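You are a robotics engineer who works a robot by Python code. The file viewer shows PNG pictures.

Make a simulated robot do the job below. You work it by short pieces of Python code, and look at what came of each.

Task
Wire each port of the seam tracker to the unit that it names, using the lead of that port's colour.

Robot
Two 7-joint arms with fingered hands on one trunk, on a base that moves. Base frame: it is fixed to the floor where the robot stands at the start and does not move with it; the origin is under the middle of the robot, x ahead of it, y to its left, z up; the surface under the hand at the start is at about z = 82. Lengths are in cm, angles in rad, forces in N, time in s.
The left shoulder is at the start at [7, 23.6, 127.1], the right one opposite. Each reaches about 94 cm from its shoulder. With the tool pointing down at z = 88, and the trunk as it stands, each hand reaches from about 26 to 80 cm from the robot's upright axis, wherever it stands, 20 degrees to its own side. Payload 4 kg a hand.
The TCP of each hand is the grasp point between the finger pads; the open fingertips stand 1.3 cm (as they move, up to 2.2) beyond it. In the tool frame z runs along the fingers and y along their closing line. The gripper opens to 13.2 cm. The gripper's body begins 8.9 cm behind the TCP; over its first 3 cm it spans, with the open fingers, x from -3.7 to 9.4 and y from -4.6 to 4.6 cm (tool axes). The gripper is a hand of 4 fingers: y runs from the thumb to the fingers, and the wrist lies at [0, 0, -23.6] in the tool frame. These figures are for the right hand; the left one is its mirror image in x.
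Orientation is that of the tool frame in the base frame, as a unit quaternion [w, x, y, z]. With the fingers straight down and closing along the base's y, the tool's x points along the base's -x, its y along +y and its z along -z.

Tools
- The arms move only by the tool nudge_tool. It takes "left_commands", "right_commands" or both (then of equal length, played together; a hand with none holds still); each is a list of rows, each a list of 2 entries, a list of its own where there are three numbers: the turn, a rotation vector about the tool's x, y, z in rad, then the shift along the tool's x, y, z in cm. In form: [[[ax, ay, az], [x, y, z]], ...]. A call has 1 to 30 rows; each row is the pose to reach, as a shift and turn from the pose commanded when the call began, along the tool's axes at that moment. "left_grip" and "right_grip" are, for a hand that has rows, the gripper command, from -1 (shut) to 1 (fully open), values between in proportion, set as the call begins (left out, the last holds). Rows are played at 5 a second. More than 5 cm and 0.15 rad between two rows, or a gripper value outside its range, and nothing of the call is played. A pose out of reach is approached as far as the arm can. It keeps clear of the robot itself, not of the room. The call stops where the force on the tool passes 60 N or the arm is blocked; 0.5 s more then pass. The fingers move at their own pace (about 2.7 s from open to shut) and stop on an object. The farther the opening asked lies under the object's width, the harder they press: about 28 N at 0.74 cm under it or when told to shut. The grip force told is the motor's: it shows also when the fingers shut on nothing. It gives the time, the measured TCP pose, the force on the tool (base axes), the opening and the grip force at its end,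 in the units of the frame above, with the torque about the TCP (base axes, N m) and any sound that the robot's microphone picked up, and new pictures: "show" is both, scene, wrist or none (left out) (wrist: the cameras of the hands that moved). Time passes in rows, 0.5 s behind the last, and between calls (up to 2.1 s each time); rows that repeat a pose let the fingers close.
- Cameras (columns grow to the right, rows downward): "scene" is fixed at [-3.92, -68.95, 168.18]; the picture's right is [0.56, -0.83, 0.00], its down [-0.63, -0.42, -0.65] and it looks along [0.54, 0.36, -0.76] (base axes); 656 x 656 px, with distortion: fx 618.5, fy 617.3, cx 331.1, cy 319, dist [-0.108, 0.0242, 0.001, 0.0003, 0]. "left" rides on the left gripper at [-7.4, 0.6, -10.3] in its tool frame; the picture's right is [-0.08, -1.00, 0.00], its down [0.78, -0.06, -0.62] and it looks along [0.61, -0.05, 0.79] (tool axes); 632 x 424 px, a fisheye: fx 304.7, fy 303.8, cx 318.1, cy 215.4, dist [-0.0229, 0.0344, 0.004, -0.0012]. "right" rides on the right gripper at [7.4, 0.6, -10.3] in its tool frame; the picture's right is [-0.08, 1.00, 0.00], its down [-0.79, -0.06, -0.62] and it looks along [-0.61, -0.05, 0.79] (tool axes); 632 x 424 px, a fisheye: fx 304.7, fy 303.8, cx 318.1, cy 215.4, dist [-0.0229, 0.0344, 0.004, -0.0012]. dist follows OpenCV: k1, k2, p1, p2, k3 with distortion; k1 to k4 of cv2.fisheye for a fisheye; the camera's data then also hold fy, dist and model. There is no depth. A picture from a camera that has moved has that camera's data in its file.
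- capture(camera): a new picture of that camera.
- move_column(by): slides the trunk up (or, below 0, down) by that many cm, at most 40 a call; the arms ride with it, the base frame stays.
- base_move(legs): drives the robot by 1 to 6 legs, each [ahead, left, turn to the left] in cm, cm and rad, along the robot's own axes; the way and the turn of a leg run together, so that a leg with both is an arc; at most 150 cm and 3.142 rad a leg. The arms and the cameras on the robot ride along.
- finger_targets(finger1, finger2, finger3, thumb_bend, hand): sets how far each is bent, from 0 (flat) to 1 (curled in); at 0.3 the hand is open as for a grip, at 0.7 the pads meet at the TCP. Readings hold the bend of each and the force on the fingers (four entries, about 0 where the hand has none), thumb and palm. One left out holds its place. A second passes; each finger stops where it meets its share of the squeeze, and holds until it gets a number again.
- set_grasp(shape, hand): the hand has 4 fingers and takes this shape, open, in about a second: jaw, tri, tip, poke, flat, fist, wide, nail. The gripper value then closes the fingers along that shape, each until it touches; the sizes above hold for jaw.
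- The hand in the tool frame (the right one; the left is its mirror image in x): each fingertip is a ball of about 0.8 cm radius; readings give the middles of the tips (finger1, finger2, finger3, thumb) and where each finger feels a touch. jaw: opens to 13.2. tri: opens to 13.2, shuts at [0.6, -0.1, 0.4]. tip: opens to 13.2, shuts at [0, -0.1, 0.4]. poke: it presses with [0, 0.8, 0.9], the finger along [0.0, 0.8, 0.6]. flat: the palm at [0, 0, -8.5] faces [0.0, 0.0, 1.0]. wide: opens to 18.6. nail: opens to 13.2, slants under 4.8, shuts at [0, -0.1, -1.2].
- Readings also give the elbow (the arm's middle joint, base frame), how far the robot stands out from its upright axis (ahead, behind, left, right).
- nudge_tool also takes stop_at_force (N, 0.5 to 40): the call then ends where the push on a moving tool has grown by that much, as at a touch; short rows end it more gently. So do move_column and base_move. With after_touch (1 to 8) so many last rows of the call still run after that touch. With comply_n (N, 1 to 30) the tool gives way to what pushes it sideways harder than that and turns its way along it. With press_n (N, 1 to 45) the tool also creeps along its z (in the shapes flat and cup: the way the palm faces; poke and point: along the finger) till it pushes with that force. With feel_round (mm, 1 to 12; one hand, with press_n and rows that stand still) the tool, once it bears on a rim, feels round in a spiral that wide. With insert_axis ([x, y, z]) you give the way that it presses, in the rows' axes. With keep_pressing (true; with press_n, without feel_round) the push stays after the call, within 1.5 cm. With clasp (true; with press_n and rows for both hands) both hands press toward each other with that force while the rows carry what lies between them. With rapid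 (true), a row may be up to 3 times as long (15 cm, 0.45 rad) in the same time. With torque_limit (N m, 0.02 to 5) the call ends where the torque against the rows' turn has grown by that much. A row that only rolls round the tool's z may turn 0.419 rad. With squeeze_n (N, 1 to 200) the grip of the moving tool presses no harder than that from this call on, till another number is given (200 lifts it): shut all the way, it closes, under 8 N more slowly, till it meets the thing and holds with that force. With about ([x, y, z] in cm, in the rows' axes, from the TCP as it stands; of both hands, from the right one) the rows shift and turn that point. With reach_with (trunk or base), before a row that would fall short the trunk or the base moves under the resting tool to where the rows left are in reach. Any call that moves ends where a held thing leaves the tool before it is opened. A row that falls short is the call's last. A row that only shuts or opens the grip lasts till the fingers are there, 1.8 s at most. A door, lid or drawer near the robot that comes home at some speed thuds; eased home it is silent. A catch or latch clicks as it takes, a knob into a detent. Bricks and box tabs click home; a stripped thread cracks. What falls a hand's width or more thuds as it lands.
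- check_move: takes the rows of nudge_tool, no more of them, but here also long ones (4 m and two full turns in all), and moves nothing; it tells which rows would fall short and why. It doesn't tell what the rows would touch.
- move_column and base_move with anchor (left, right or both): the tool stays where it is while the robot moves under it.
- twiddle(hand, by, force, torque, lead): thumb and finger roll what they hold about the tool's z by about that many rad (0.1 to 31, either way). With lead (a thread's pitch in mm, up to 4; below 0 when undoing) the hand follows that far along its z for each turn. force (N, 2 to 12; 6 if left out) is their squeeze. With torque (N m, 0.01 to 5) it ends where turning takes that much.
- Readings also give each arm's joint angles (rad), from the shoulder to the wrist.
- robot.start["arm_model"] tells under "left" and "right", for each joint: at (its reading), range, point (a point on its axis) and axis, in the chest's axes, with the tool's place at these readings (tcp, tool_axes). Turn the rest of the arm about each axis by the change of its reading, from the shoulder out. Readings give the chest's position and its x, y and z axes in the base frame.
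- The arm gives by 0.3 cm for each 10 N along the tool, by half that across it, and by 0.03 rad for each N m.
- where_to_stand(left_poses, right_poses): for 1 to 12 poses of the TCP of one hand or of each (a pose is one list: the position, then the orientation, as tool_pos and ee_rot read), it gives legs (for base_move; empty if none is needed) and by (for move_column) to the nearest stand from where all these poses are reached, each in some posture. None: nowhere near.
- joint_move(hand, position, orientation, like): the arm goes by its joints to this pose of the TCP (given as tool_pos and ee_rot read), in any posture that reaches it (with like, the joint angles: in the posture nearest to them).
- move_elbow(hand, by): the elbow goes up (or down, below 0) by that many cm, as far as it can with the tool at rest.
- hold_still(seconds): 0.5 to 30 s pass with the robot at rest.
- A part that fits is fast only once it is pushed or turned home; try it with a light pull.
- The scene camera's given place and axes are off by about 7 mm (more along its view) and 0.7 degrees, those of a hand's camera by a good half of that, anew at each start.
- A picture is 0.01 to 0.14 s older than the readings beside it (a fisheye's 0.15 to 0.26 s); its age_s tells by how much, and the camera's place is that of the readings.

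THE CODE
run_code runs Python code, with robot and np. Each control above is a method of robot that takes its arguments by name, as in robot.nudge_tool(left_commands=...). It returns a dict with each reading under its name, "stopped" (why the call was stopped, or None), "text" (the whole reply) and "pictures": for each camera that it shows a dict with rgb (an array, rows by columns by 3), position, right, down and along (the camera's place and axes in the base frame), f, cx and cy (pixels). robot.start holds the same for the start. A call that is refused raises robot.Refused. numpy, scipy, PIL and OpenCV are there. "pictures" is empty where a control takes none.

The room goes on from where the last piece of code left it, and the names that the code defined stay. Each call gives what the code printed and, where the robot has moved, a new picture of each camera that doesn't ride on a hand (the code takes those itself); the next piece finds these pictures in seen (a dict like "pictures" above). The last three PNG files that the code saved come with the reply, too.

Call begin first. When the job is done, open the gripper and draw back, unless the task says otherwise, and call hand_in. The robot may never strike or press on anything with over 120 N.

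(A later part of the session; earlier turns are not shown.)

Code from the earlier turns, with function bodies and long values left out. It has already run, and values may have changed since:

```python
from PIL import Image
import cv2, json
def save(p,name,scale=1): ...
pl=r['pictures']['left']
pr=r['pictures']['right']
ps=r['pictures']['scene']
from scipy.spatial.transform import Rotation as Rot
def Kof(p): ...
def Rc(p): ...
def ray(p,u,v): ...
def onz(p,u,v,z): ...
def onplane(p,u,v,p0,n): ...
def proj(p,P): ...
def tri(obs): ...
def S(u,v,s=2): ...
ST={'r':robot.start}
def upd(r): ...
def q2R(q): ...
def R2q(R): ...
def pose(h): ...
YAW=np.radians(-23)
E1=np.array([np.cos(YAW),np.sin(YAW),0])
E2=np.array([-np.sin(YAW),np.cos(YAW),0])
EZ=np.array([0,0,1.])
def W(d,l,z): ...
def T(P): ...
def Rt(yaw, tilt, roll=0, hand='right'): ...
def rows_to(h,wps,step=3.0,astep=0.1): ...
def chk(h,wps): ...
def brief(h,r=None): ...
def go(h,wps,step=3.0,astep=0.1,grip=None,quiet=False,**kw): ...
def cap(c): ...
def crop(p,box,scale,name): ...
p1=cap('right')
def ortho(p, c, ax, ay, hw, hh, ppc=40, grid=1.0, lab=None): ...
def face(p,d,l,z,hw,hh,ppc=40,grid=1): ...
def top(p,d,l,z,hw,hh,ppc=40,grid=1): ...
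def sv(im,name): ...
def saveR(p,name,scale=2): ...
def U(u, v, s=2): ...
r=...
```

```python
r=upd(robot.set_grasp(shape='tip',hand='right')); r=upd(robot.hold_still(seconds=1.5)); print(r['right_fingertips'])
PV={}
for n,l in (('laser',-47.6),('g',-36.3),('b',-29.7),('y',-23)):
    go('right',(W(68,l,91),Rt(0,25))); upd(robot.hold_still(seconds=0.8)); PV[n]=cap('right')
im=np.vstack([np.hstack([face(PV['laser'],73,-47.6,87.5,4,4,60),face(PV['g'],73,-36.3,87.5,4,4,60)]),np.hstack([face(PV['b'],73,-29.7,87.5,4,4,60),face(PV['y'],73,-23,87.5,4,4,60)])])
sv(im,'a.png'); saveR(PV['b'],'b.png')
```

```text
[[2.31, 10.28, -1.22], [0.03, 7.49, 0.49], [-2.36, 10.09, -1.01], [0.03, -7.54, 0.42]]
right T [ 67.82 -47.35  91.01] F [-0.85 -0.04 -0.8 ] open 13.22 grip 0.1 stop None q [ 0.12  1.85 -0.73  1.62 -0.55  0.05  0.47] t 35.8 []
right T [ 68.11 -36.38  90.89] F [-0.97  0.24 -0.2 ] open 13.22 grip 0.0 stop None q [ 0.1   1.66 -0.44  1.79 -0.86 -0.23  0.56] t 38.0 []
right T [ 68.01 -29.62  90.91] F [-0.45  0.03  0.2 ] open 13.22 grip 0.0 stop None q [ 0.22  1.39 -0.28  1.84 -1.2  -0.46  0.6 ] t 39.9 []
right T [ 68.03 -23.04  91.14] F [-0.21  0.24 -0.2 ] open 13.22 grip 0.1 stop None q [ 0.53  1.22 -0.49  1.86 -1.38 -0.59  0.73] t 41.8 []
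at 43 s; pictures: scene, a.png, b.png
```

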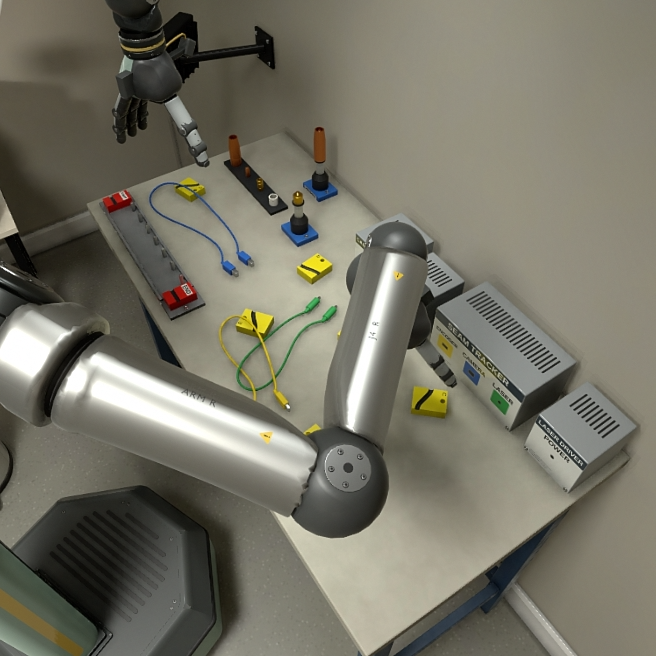

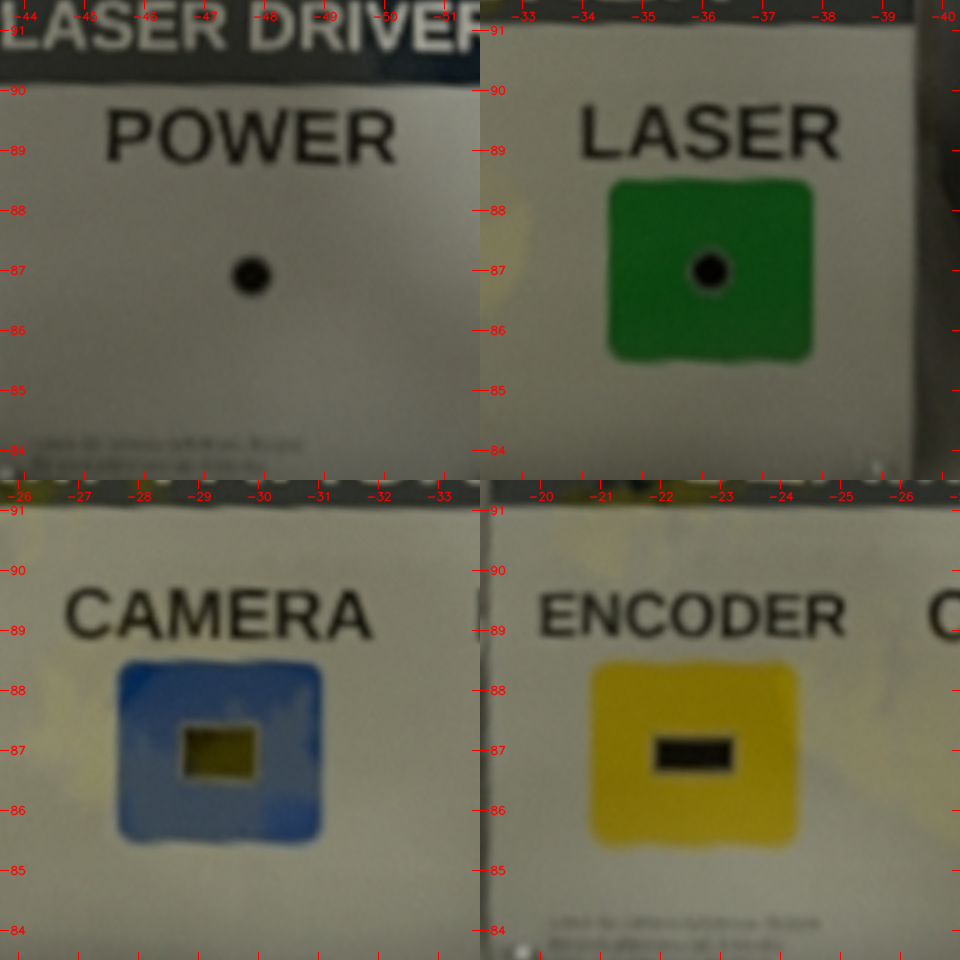

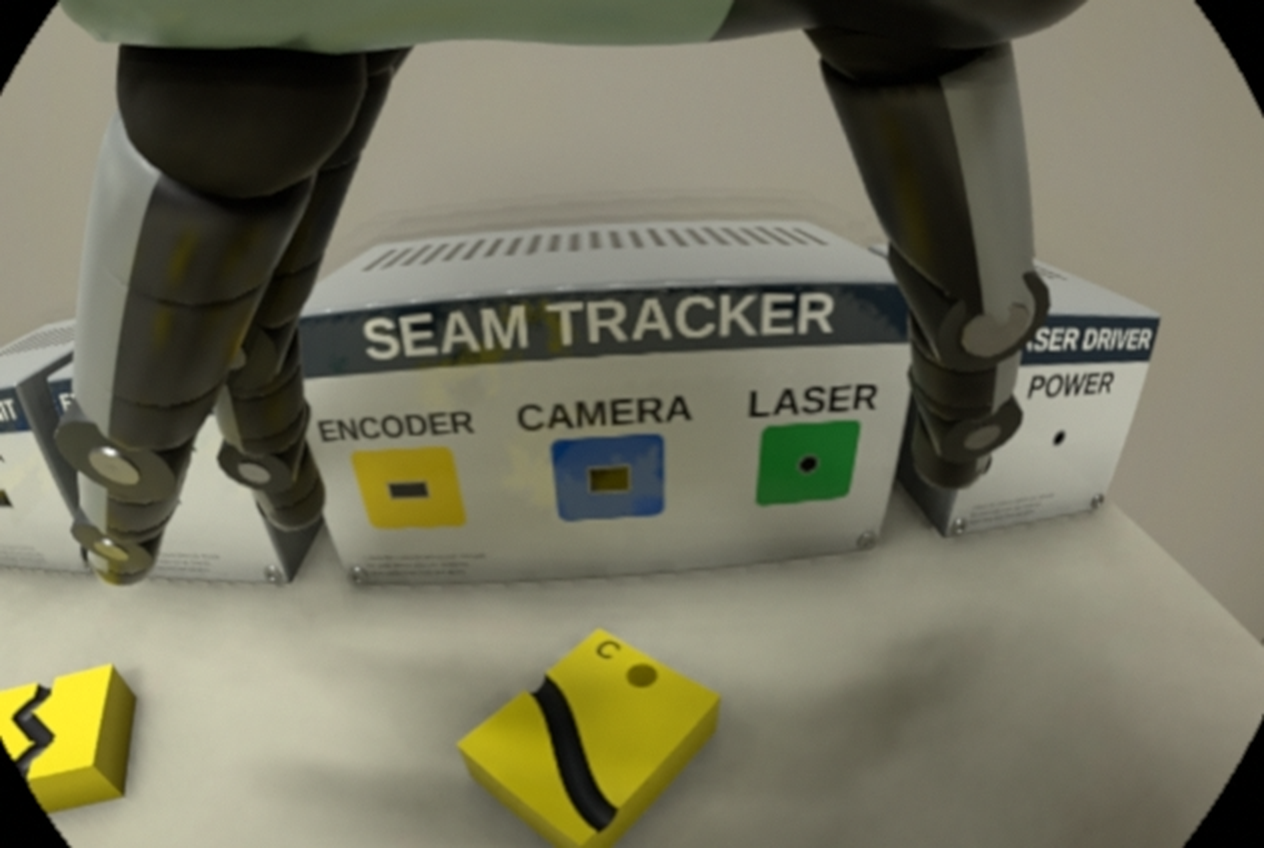

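```python
go('right',[(W(62,-25,98),Rt(0,20)),(W(48,-18,102),Rt(0,-15))])
upd(robot.hold_still(seconds=0.8)); p2=cap('right'); saveR(p2,'b.png')
s1=seen['scene']
sv(top(s1,62,-2,82,60,32,12,5),'a.png')
sv(top(p2,55,-12,82,28,20,22,2),'c.png')
```

```text
right T [ 47.88 -17.81 102.1 ] F [-0.47  0.34  0.  ] open 13.22 grip 0.0 stop None q [ 2.33  1.13 -2.33  2.11 -1.46  0.47  1.25] t 45.7 []
at 46 s; pictures: scene, b.png, a.png, c.png
```

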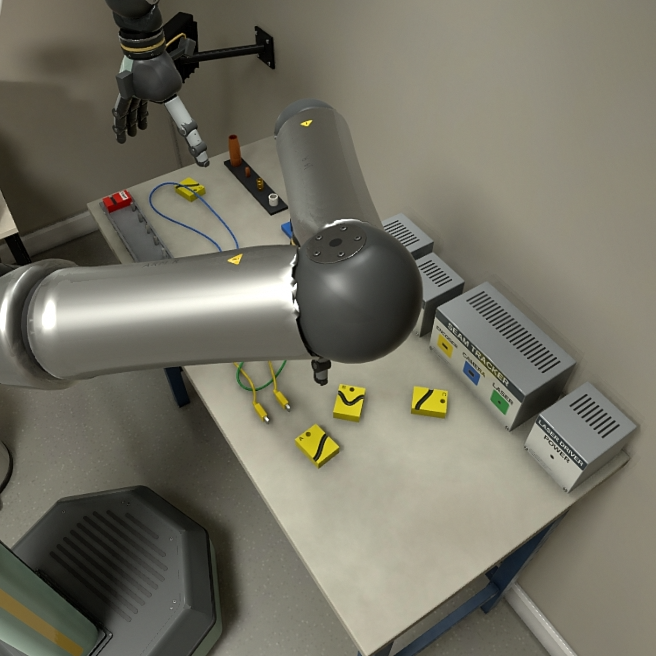

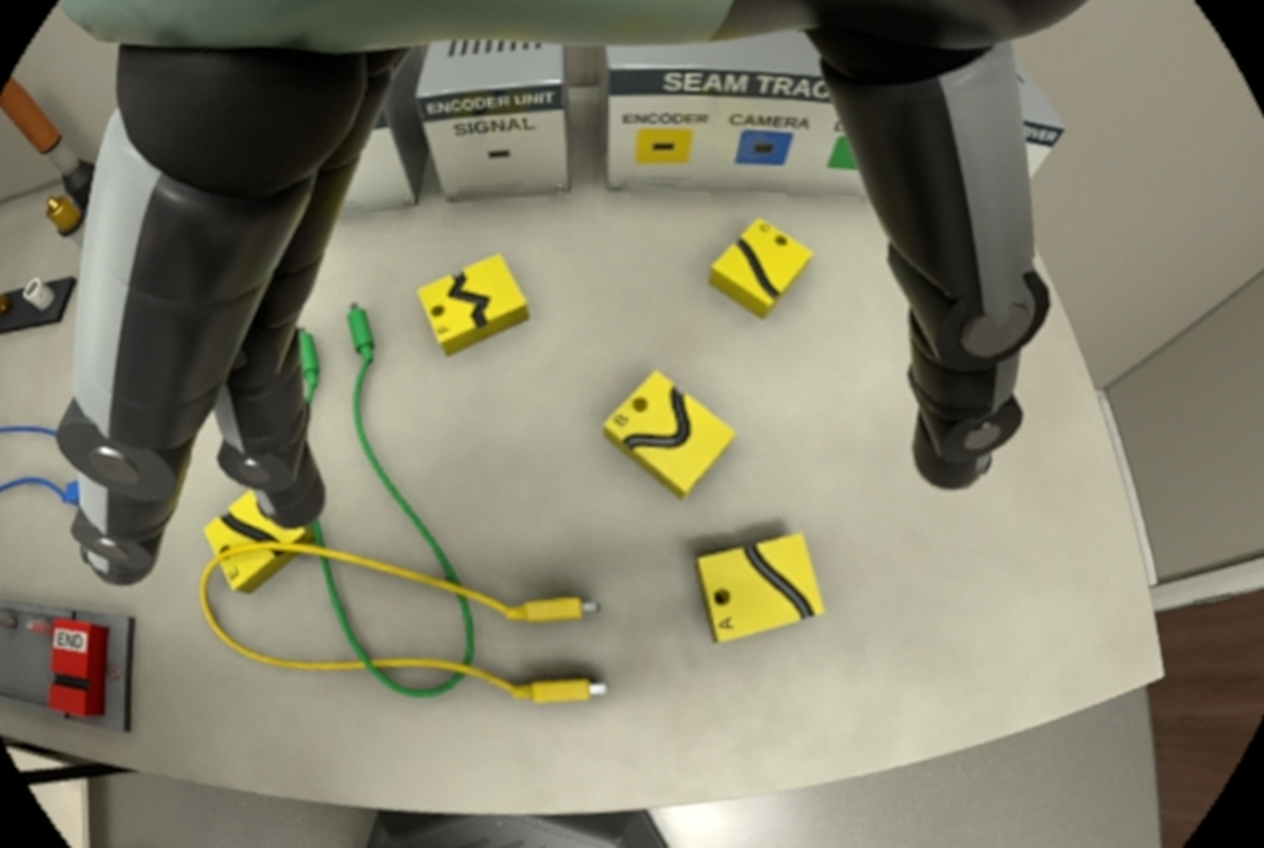

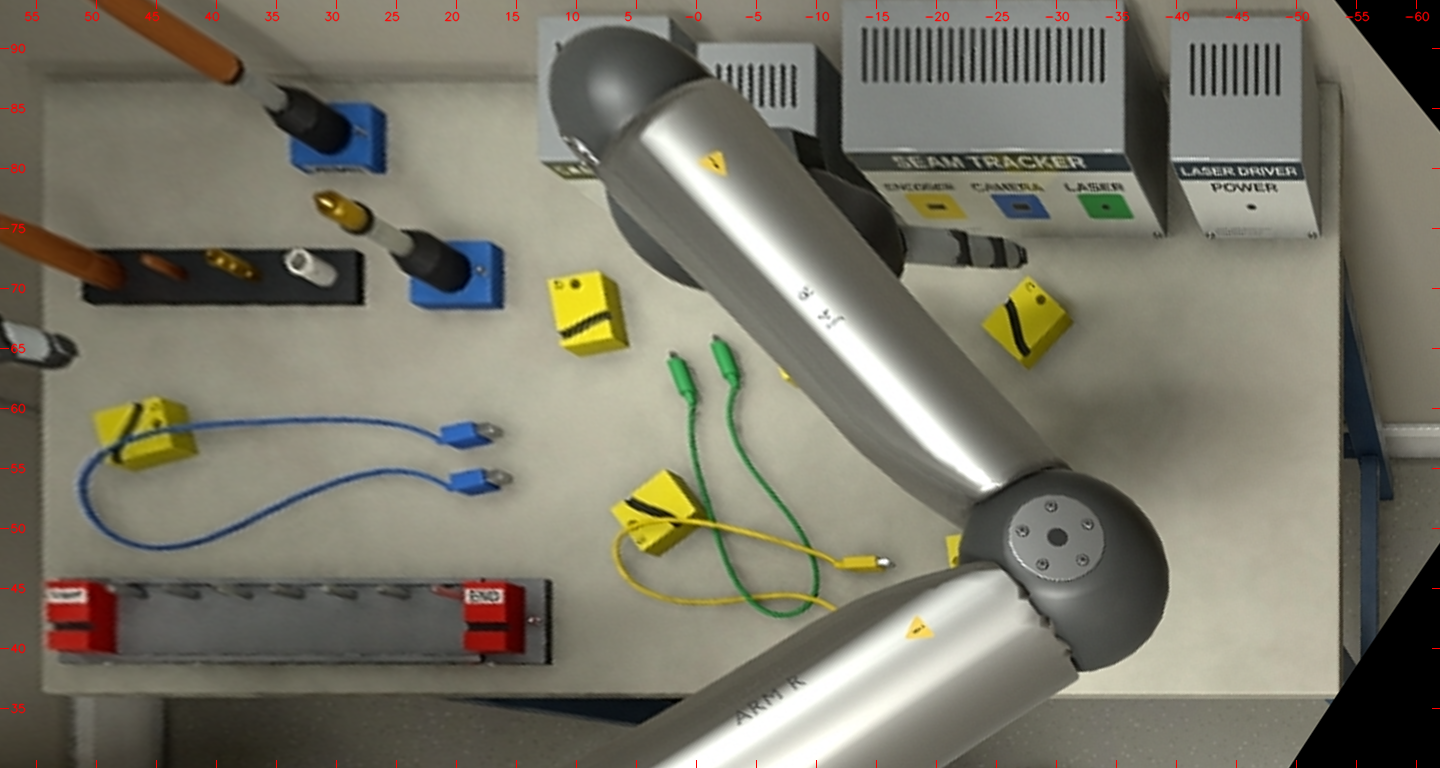

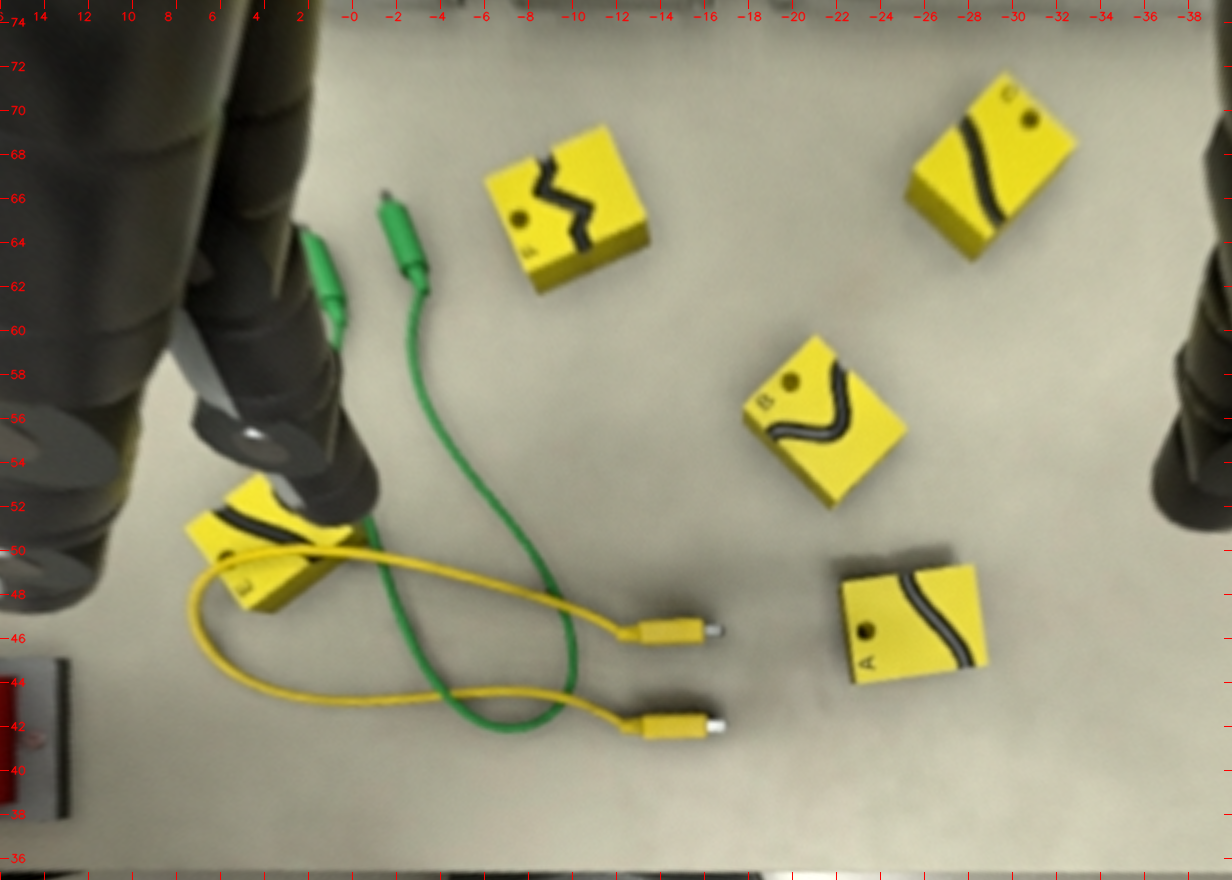

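```python
for n,(u,v) in dict(round1=(365,262),round2=(325,212),pedal=(378,280)).items(): print(n,T(onz(pl,*S(u,v),0)),T(onz(pl,*S(u,v),30)))
print('scene round',T(onz(ps,11,465,0)),T(onz(ps,11,465,30)),'leg',T(onz(ps,72,360,0)),'table leg',T(onz(ps,182,404,0)))
print('shelf corner',T(onz(s1,18,233,82)),T(onz(s1,18,233,70)))
sv(top(pl,10,30,0,100,80,5,10),'a.png')
crop(p2,(300,50,560,200),5,'c.png')
```

```text
round1 [-20.23  53.58   0.  ] [-2.96 45.36 30.  ]
round2 [-11.79  66.85   0.  ] [ 3.48 55.48 30.  ]
pedal [-23.49  49.13  -0.  ] [-5.44 41.97 30.  ]
scene round [-12.47  58.96   0.  ] [-6.08 36.85 30.  ] leg [16.87 87.67  0.  ] table leg [41.73 50.54 -0.  ]
shelf corner [20.52 53.27 82.  ] [20.13 69.73 70.  ]
at 46 s; pictures: a.png, c.png
```

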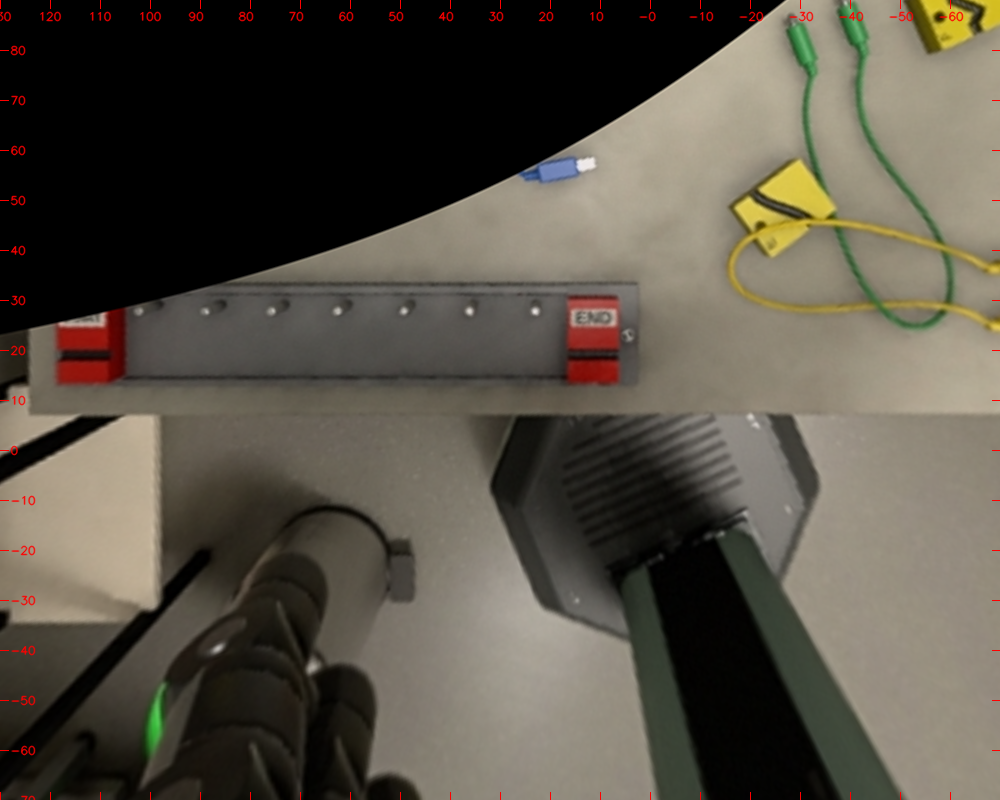

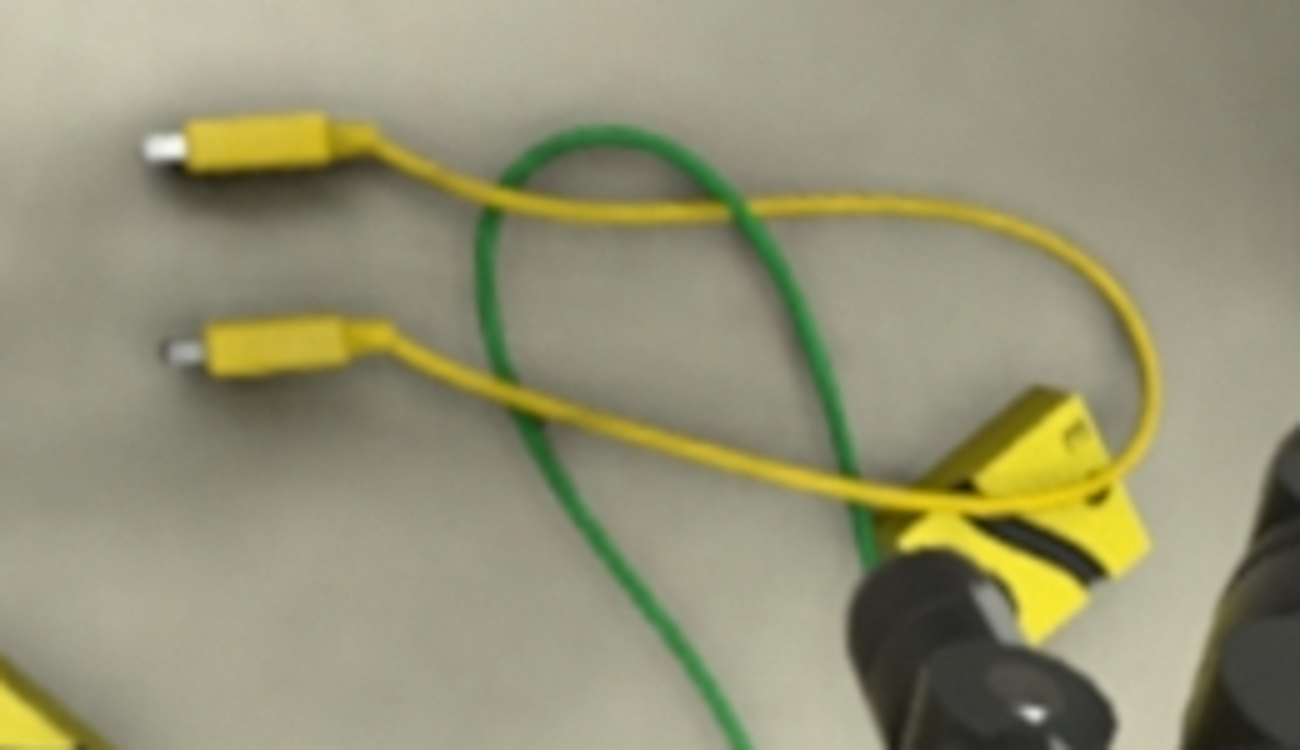

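```python
from scipy.optimize import least_squares
AM=robot.start['arm_model']
def fk(h,q):
    m=AM[h]; R=np.eye(3); t=np.zeros(3); pts=[]
    for i in range(7):
        a=np.array(m['axis'][i]); a=a/np.linalg.norm(a); p=np.array(m['point'][i])
        pts.append(R@p+t)
        Ri=Rot.from_rotvec(a*(q[i]-m['at'][i])).as_matrix()
        t=R@(p-Ri@p)+t; R=R@Ri
    return R@np.array(m['tcp'])+t, R@np.array(m['tool_axes']).T, pts
def chest(stand=None):
    if stand is None:
        r=ST['r']; return np.array(r['chest position']),np.array(r['chest axes']).T
    d,l,hd,z=stand
    return W(d,l,z),Rot.from_euler('z',YAW+np.radians(hd)).as_matrix()
def ik_all(h,p,R,stand=None,n=40,seed=0):
    c,Rch=chest(stand); pl_=Rch.T@(p-c); Rl=Rch.T@R
    rg=np.array(AM[h]['range']); mid=rg.mean(1); half=(rg[:,1]-rg[:,0])/2
    rs=np.random.RandomState(seed); out=[]
    def res(q,w):
        a,b,_=fk(h,q)
        return np.r_[(a-pl_),30*Rot.from_matrix(b.T@Rl).as_rotvec(),w*((q-mid)/half)**3]
    for k in range(n):
        q0=mid+half*rs.uniform(-.8,.8,7)
        s=least_squares(res,q0,args=(0.3,),bounds=(rg[:,0],rg[:,1]),max_nfev=60)
        if np.linalg.norm(s.fun[:6])<0.3:
            mg=np.min(half-np.abs(s.x-mid))
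            if not any(np.linalg.norm(s.x-o[1])<0.3 for o in out): out.append((mg,s.x,T(c+Rch@fk(h,s.x)[2][3])))
    return sorted(out,key=lambda o:-o[0])
q=ST['r']['right_joint angles']; a,b,pts=fk('right',q); c,Rch=chest(); print(c+Rch@a,pose('right')[0])
for stand in ((0,15,23,127),(0,15,23,140),(4,18,0,140)):
    print('stand',stand)
    for n,(p,R) in dict(ypick=(W(44,-14,83),Rt(-90,25)),yins=(W(71,-12,87),Rt(0,25)),data=(W(71,0,87),Rt(0,25)),gpick=(W(62,0,83),Rt(20,25)),bpick=(W(55,19,83),Rt(-85,25))).items():
        o=ik_all('right',p,R,stand,n=6)
        for x in o[:2]: print('  ',n,round(x[0],2),x[1],x[2])
        if not o: print('  ',n,'none')
```

```text
[ 36.88 -34.99 102.  ] [ 37.12 -35.14 102.09]
stand (0, 15, 23, 127)
   ypick none
   yins 0.49 [ 1.08  1.34 -1.34  1.67 -0.98 -0.4   0.61] [ 37.36 -30.47 122.65]
   yins 0.31 [ 1.69 -0.09  2.09  1.69  0.88 -0.34  1.98] [ 47.09  10.03 129.83]
   data 0.4 [ 1.35  1.09 -1.63  1.68 -1.07 -0.48  0.9 ] [ 43.65 -23.65 122.88]
   data 0.39 [ 0.25  0.12  0.27  1.77  0.   -1.62 -1.46] [28.   -4.13 94.63]
   gpick 0.57 [ 0.88  1.27 -1.27  1.95 -0.89 -0.54  0.48] [ 37.65 -29.51 119.54]
   gpick 0.15 [ 1.8  -0.21  2.41  1.96  0.76 -0.49  1.57] [ 44.55  14.13 132.76]
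   bpick none
stand (0, 15, 23, 140)
   ypick 0.28 [-0.39  0.44 -0.03  1.91  0.19 -1.72  0.37] [ 12.82 -20.97 109.77]
   ypick 0.0 [ 2.97  2.43  2.57  1.82  1.3  -1.85 -0.26] [ 21.72 -24.53 112.73]
   yins 0.74 [ 0.55  1.14 -0.96  1.43 -0.73 -0.48  0.32] [ 36.66 -27.97 126.78]
   yins 0.34 [ 1.37 -0.06  2.13  1.43  0.72 -0.47  2.24] [ 46.59   8.89 131.75]
   data 0.61 [ 0.63  0.91 -0.92  1.43 -0.86 -0.71  0.41] [ 39.36 -21.87 122.47]
   data 0.18 [ 1.51 -0.22  2.36  1.48  0.48 -0.32  2.3 ] [ 44.53  14.58 136.03]
   gpick 0.86 [ 0.37  1.05 -0.92  1.65 -0.6  -0.61  0.07] [ 34.64 -27.09 122.73]
   gpick 0.17 [ 1.43 -0.23  2.38  1.65  0.62 -0.62  1.85] [ 43.97  14.56 133.  ]
   bpick 0.18 [ 0.44  0.09 -0.65  1.18  0.17 -1.83  0.66] [ 31.56   1.53 109.74]
stand (4, 18, 0, 140)
   ypick 0.26 [-0.05  0.48 -0.47  1.8   0.1  -1.74  0.39] [ 12.03 -20.01 108.48]
   yins 0.66 [ 0.89  0.7  -1.19  1.21 -0.81 -0.54  0.12] [ 33.42 -25.55 123.1 ]
   yins 0.62 [ 0.74  0.65 -0.9   1.2  -0.85 -0.65 -0.05] [ 31.71 -24.5  119.96]
   data 0.64 [ 0.66  0.41 -0.77  1.22 -0.82 -0.93 -0.11] [ 32.63 -17.23 115.77]
   gpick 0.73 [ 0.63  0.67 -1.08  1.48 -0.74 -0.67 -0.17] [ 29.01 -24.66 117.61]
   bpick 0.21 [ 0.55 -0.19 -0.89  0.93 -0.06 -1.73  0.79] [ 29.87   3.58 112.38]
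at 46 s; pictures: none, as the robot has not moved
```

```python
r=upd(robot.move_column(by=15)); print(r['stopped'],r['chest position'])
tg=W(4,14,0)
r=upd(robot.base_move(legs=[[float(tg[0]),float(tg[1]),0]])); print(r['stopped'],r['robot x, y, heading'],r['stands out'])
brief('right'); brief('left')
for x in ik_all('right',W(50,-14,103),Rt(0,25),n=12): print(x)
```

```text
None [0.62, -0.2, 142.04]
None [9.19, 11.15, -0.0] [58.6, 28.8, 30.2, 62.2]
right T [ 52.    -3.52 116.91] F [ 0.23 -0.55 -1.  ] open 13.22 grip 0.0 stop None q [ 2.35  1.13 -2.34  2.12 -1.46  0.48  1.26] t 50.8 []
left T [ 50.17  29.99 131.14] F [ 0.03  0.45 -0.2 ] open 13.16 grip 0.0 stop None q [ 2.25  0.07 -1.83  1.57 -1.37  0.68 -1.66] t 50.8 []
(np.float64(0.0328522274504528), array([-0.96,  1.  ,  0.73,  2.48, -1.28, -0.74,  0.69]), array([ 20.25, -37.58, 130.49]))
(np.float64(0.02702648445768263), array([ 1.94,  0.23,  2.31,  2.49,  0.98, -0.72,  1.  ]), array([ 53.07,  -1.44, 152.22]))
(np.float64(0.025312481212282467), array([-0.39, -0.  ,  0.44,  2.49,  0.92, -1.76, -2.41]), array([ 10.53, -10.14, 108.93]))
(np.float64(0.02043790455748251), array([ 0.4 ,  1.88, -1.17,  2.49, -0.52, -0.69,  0.78]), array([ 31.41, -36.65, 149.95]))
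(np.float64(2.220446049250313e-16), array([ 1.09, -0.4 ,  2.24,  2.48, -1.35, -1.79, -2.11]), array([ 41.44,  16.83, 125.14]))
at 51 s; pictures: scene
```

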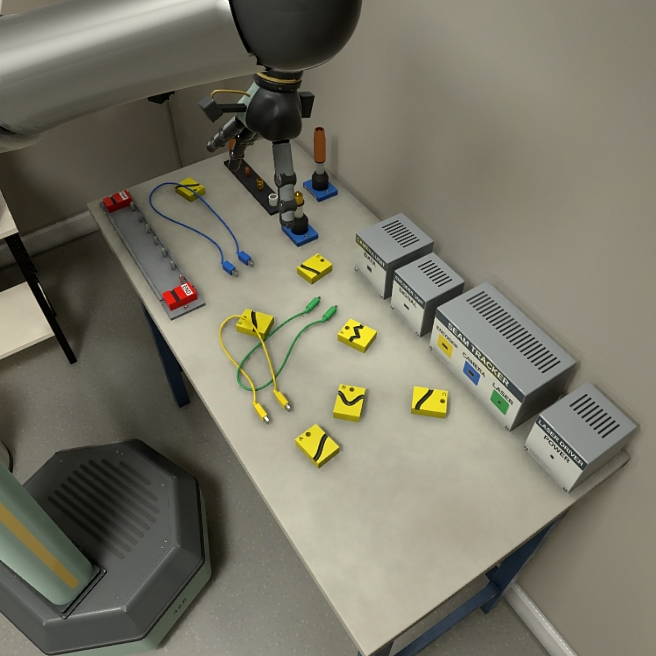

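```python
s_ref=seen['scene']
o=ik_all('right',W(62,-12,106),Rt(0,25),n=12)
for x in o: print(x)
go('right',(W(62,-14,106),Rt(0,25)))
go('right',(W(64,-12,97),Rt(0,25)))
print(ST['r']['right_elbow'],T(ST['r']['right_elbow']))
print(chk('right',[(W(68,-12,91),Rt(0,25)),(W(68,0,91),Rt(0,25))]))
```

```text
(np.float64(0.2858888252423908), array([-0.17,  1.77, -0.25,  2.23, -0.87, -0.46,  0.96]), array([ 37.  , -34.57, 147.55]))
(np.float64(0.284879180608022), array([ 1.98, -0.09,  2.24,  2.23,  0.84, -0.46,  1.55]), array([ 49.7 ,   8.8 , 154.08]))
(np.float64(0.2647862162450414), array([-0.56,  1.44,  0.38,  2.21, -1.2 , -0.55,  0.87]), array([ 34.13, -36.23, 137.83]))
(np.float64(0.16305635246440353), array([-0.05,  0.12,  0.45,  2.24,  0.52, -1.84, -2.06]), array([ 23.02,  -9.24, 107.66]))
right T [ 62.14 -14.24 105.94] F [-0.98  0.02  0.3 ] open 13.22 grip 0.1 stop None q [ 2.04  1.7  -2.27  2.2  -1.11 -0.52  0.81] t 53.3 []
right T [ 63.73 -11.89  97.04] F [-0.59  0.62 -0.1 ] open 13.22 grip 0.1 stop None q [ 1.69  1.48 -2.27  2.05 -0.72 -0.58  0.78] t 55.1 []
[22.07, -46.39, 140.38] [ 38.44 -34.08 140.38]
every row is in reach
right fingertips at the last pose, as now bent (base frame): [[64.3, -16.1, 91.1], [65.7, -19.9, 90.5], [68.1, -17.8, 92.9], [59.8, -33.6, 90.6]]
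at 55 s; pictures: scene
```

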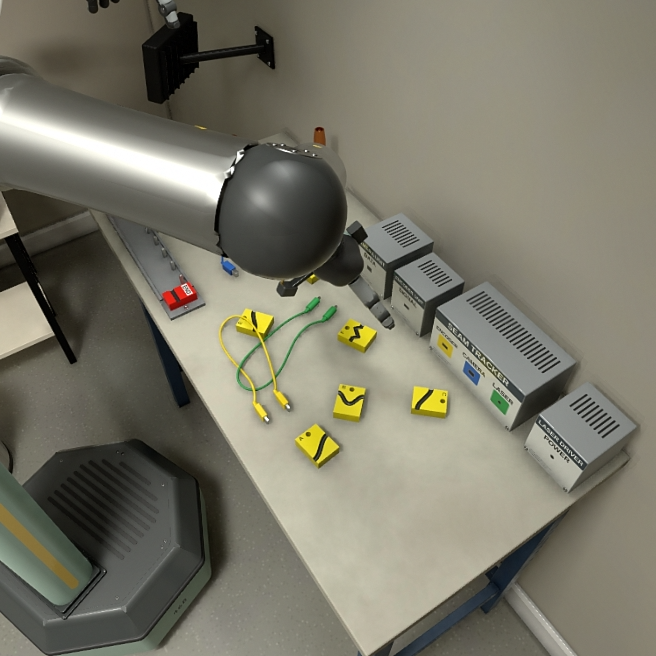

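```python
for n,l in (('sig',-12),('data',-1)):
    go('right',(W(68,l,91),Rt(0,25))); upd(robot.hold_still(seconds=0.8)); PV[n]=cap('right')
im=np.hstack([face(PV['sig'],73.2,-12,87.5,5,6,60),face(PV['data'],73.2,-1,87.5,5,6,60)])
sv(im,'a.png'); saveR(PV['data'],'b.png')
crop(cap('scene'),(220,140,440,360),4,'c.png')
```

```text
right T [ 67.84 -11.8   90.84] F [-0.32 -0.03 -0.2 ] open 13.22 grip 0.1 stop None q [ 1.45  1.31 -2.18  1.81 -0.54 -0.5   0.73] t 56.2 []
right T [68.08 -1.15 90.98] F [ 0.83  0.35 -0.2 ] open 13.22 grip 0.0 stop None q [ 1.4   1.06 -2.08  1.8  -0.71 -0.6   1.  ] t 58.2 []
at 59 s; pictures: scene, a.png, b.png, c.png
```

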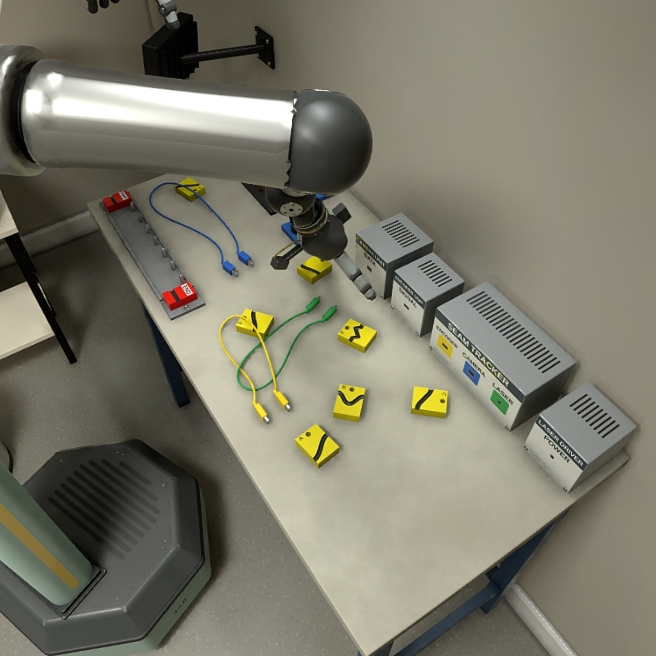

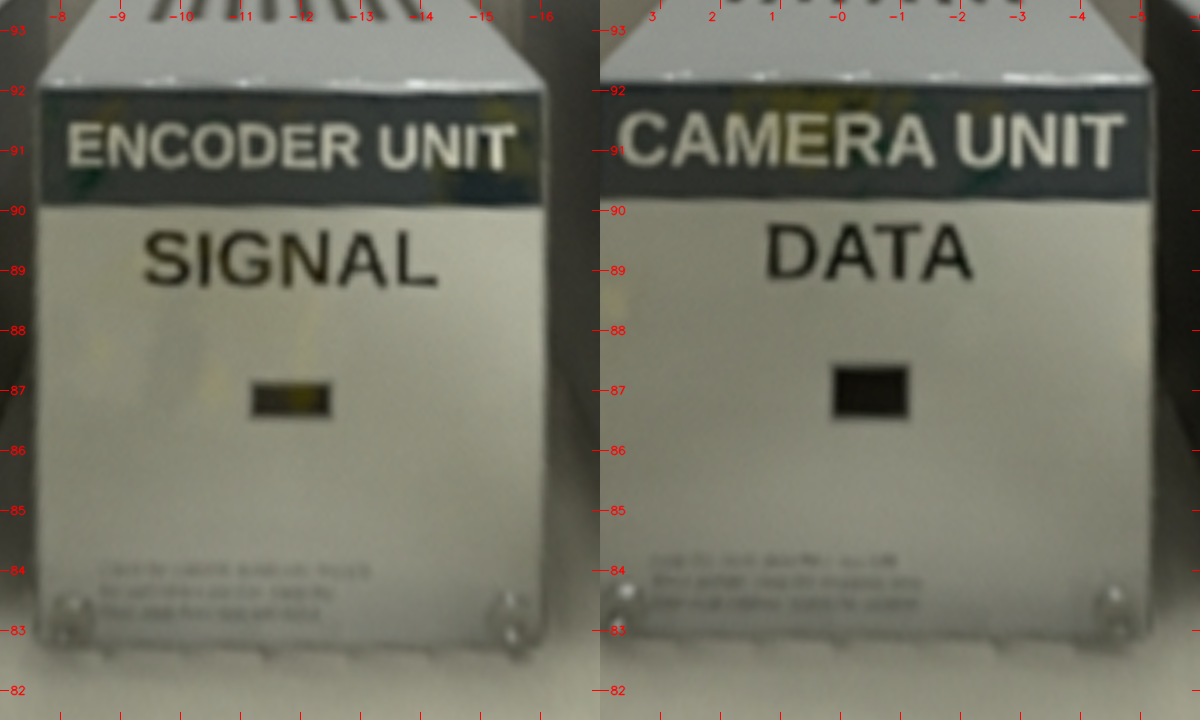

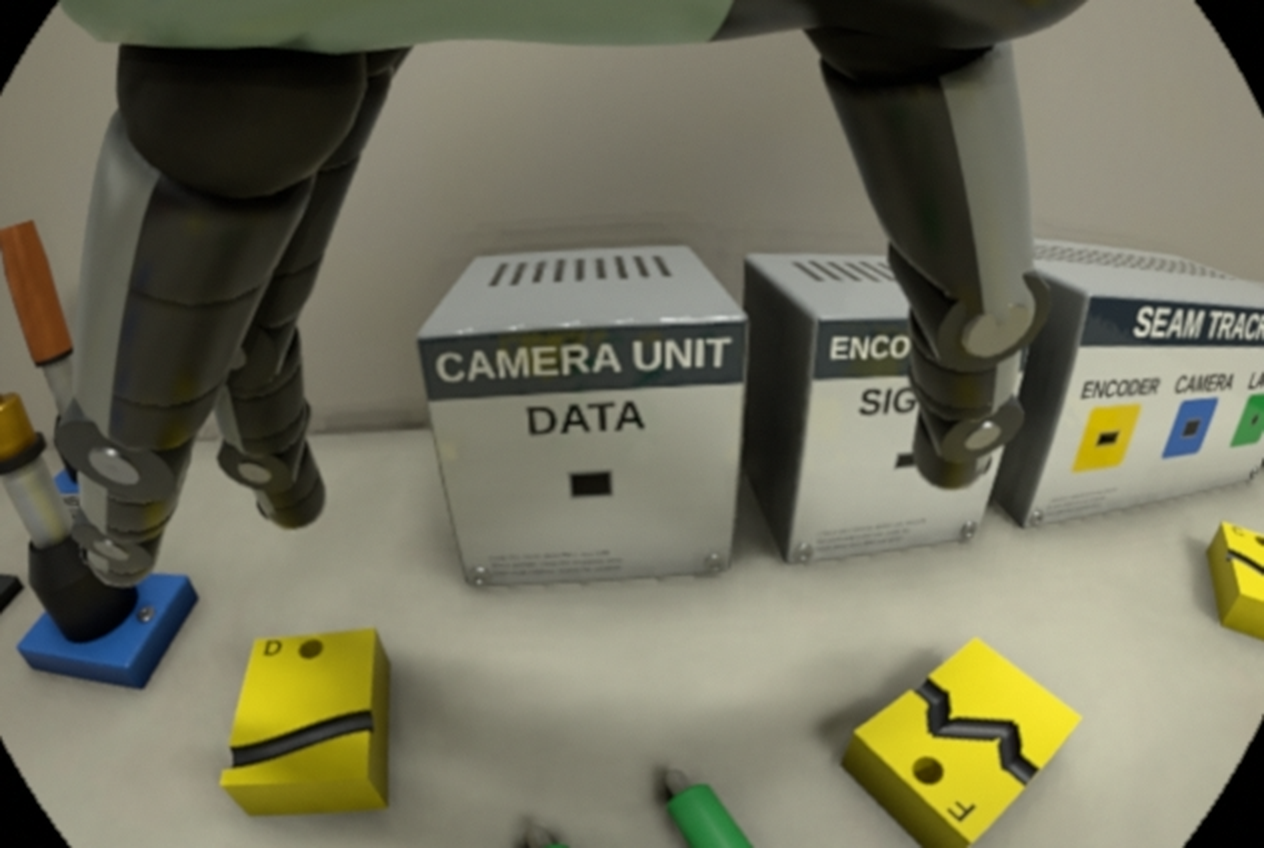

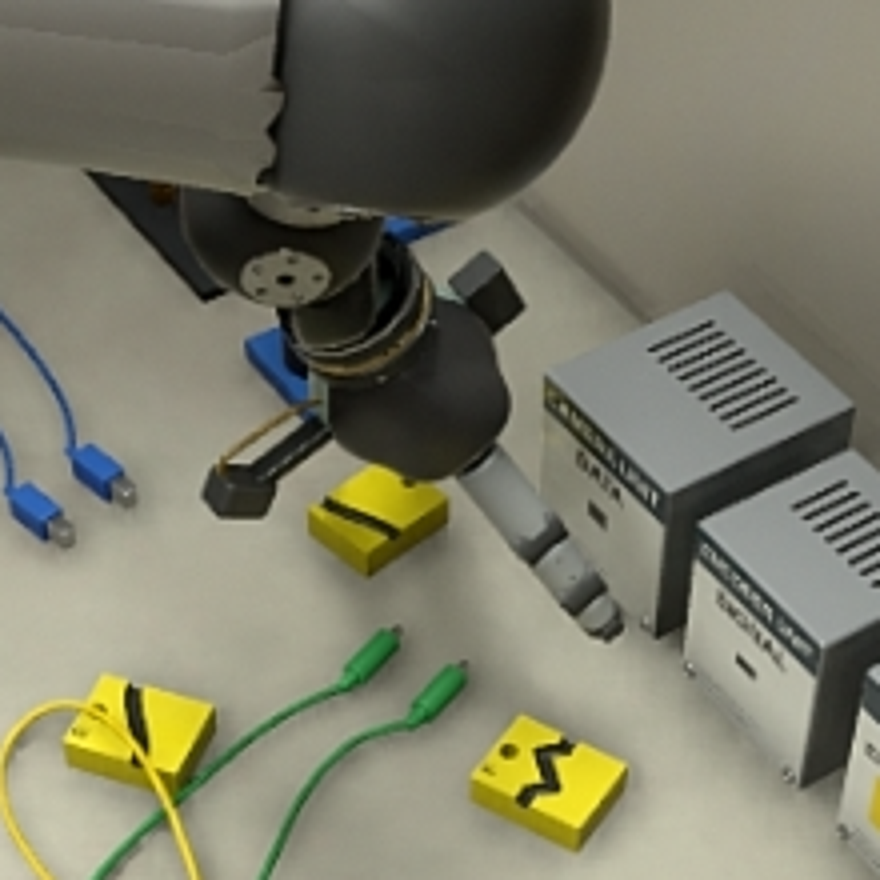

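```python
go('right',[(W(64,-2,92),Rt(0,25)),(W(60,-2,90),Rt(20,25))]); upd(robot.hold_still(seconds=0.8)); PV['gp']=cap('right')
go('right',[(W(56,-8,93),Rt(0,25)),(W(43,-14,90),Rt(0,25))]); upd(robot.hold_still(seconds=0.8)); PV['yside']=cap('right')
saveR(PV['gp'],'a.png'); saveR(PV['yside'],'b.png')
print(chk('right',[(W(46,-14,92),Rt(-45,10)),(W(44,-14,90),Rt(-90,25))]))
```

```text
right T [60.22 -1.96 90.1 ] F [ 0.09 -0.72  0.  ] open 13.22 grip 0.1 stop None q [ 1.34  1.26 -2.16  2.02 -0.42 -0.63  0.48] t 60.7 []
right T [ 42.96 -14.03  90.  ] F [-0.58  0.08  0.4 ] open 13.22 grip 0.0 stop None q [ 0.98  1.59 -2.36  2.32  0.34 -0.88  0.12] t 63.8 []
right hand would fall short: row 2 (row 2: joint 5, 7 at its end (1 is at the shoulder); short by 0.3 cm and 0.105 rad; another posture of the arm reaches the last pose; with reach_with the robot looks for a place from which the rows are in reach)
right fingertips at the last pose, as now bent (base frame): [[45.5, -31.7, 90.1], [41.7, -33.2, 89.5], [43.8, -35.6, 92.0], [27.9, -27.3, 89.6]]
at 65 s; pictures: scene, a.png, b.png
```

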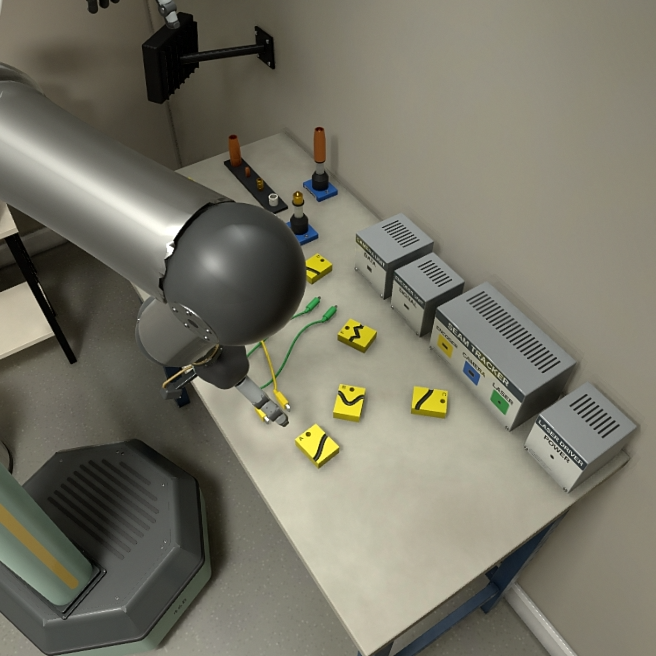

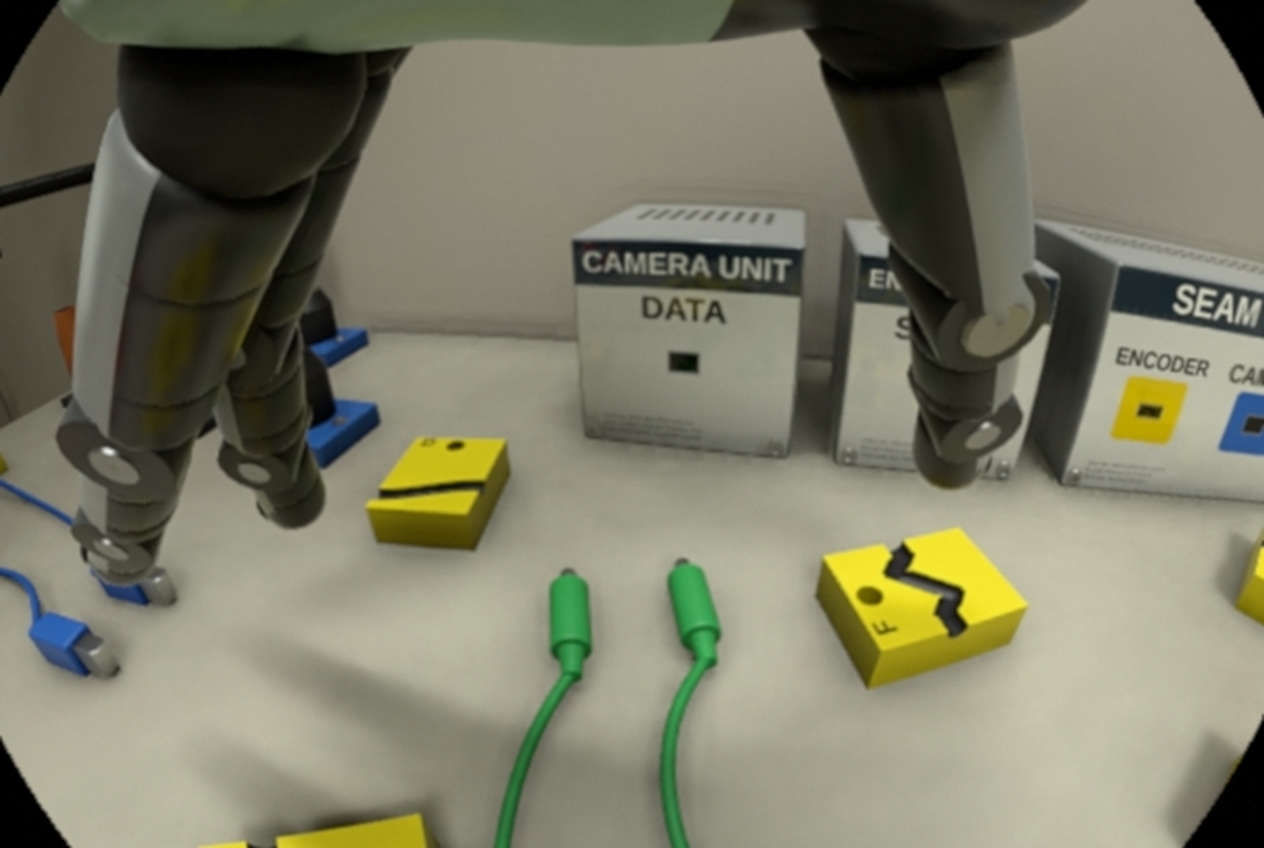

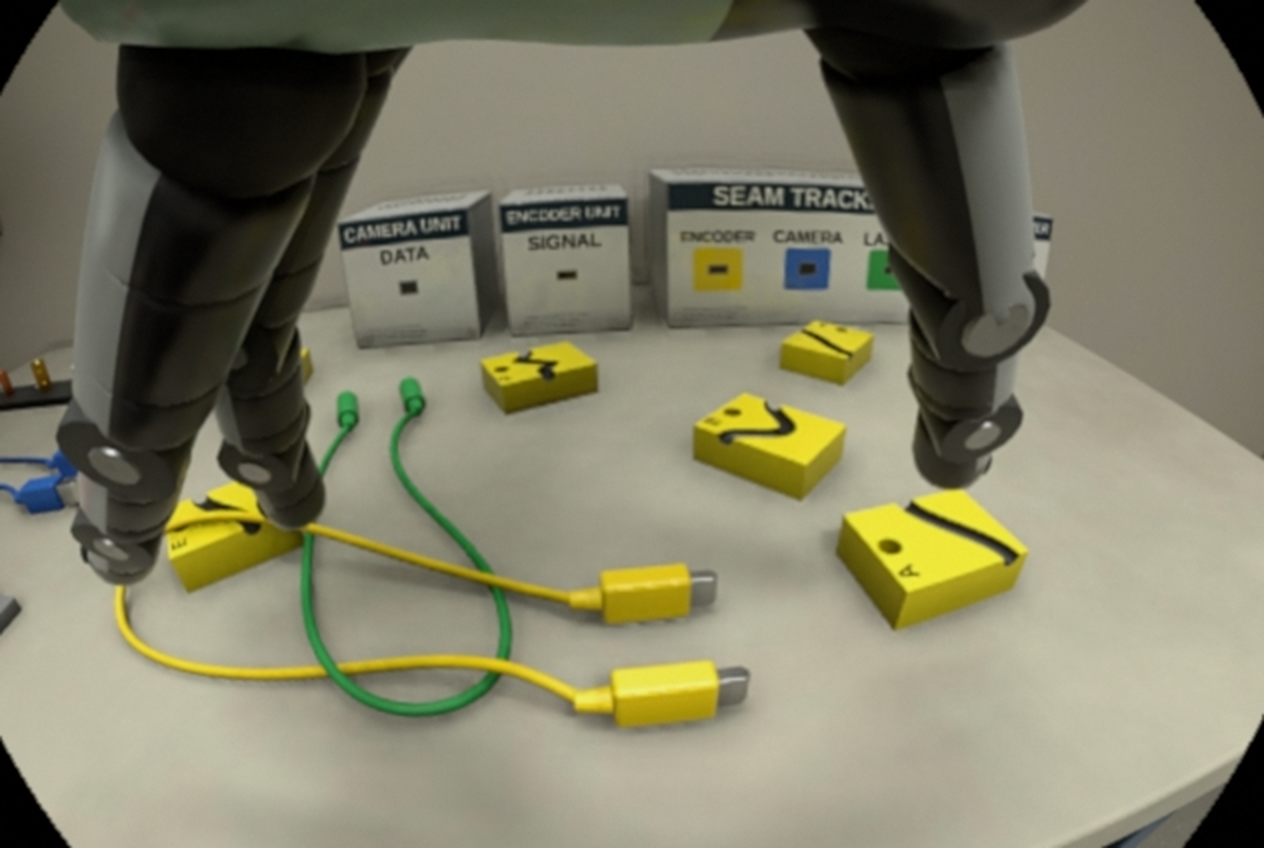

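```python
from scipy import ndimage as ndi
def blob(p,P,ax,ay,hw=1.6,ppc=30,amin=0.1,amax=1.6):
    im=ortho(p,P,ax,ay,hw,hw,ppc,0).astype(float); g=im.max(2)
    bg=np.median(g); lo=np.percentile(g,1.0)
    if bg-lo<15: return None
    m=g<(bg+lo)/2; lab,n=ndi.label(m); best=None
    for i in range(1,n+1):
        ys,xs=np.nonzero(lab==i); A=len(xs)/ppc**2
        if xs.min()==0 or ys.min()==0 or xs.max()==g.shape[1]-1 or ys.max()==g.shape[0]-1 or A<amin or A>amax: continue
        x=(xs.mean()+.5)/ppc-hw; y=hw-(ys.mean()+.5)/ppc
        if best is None or np.hypot(x,y)<np.hypot(best[0],best[1]): best=(x,y,A,(np.ptp(xs)+1)/ppc,(np.ptp(ys)+1)/ppc)
    if best is None: return None
    X=P+best[0]*ax+best[1]*ay
    return X,proj(p,X),best
FE={'laser':W(74,-47.8,86.4),'g':W(74,-36.3,86.4),'b':W(74,-29.4,86.4),'y':W(74,-22.6,86.4),'sig':W(74,-11.8,86.4),'data':W(74,-0.5,86.4)}
views=dict(PV); views['p1']=p1; views['p2']=p2; views['pr']=pr
for n,(u,v) in dict(A=(722,597),B=(640,404),C=(781,240),F=(437,311)).items(): FE[n]=onz(p2,*U(u,v),83.8)
FE['D']=onz(PV['data'],*U(311,649),83.8)
OBS=[]; tiles=[]
for vn,p in views.items():
    row=[]
    for fn,P in FE.items():
        uv=proj(p,P); t=np.zeros((96,96,3),np.uint8)
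        if 10<uv[0]<622 and 10<uv[1]<414 and np.hypot(uv[0]-318,uv[1]-215)<320:
            ax,ay=(-E2,E1) if fn in 'ABCDF' else (-E2,EZ)
            hw=1.2 if fn in 'ABCDF' else 1.4
            b=blob(p,P,ax,ay,hw)
            t=cv2.resize(ortho(p,P,ax,ay,hw,hw,30,0),(96,96))
            if b is not None:
                OBS.append((vn,fn,b[1])); cv2.circle(t,(int((b[2][0]+hw)*48/hw),int((hw-b[2][1])*48/hw)),2,(255,0,0),-1)
        row.append(t)
    tiles.append(np.hstack(row))
sv(np.vstack(tiles),'a.png'); print(list(views),list(FE))
```

```text
['laser', 'g', 'b', 'y', 'sig', 'data', 'gp', 'yside', 'p1', 'p2', 'pr'] ['laser', 'g', 'b', 'y', 'sig', 'data', 'A', 'B', 'C', 'F', 'D']
at 65 s; pictures: a.png
```

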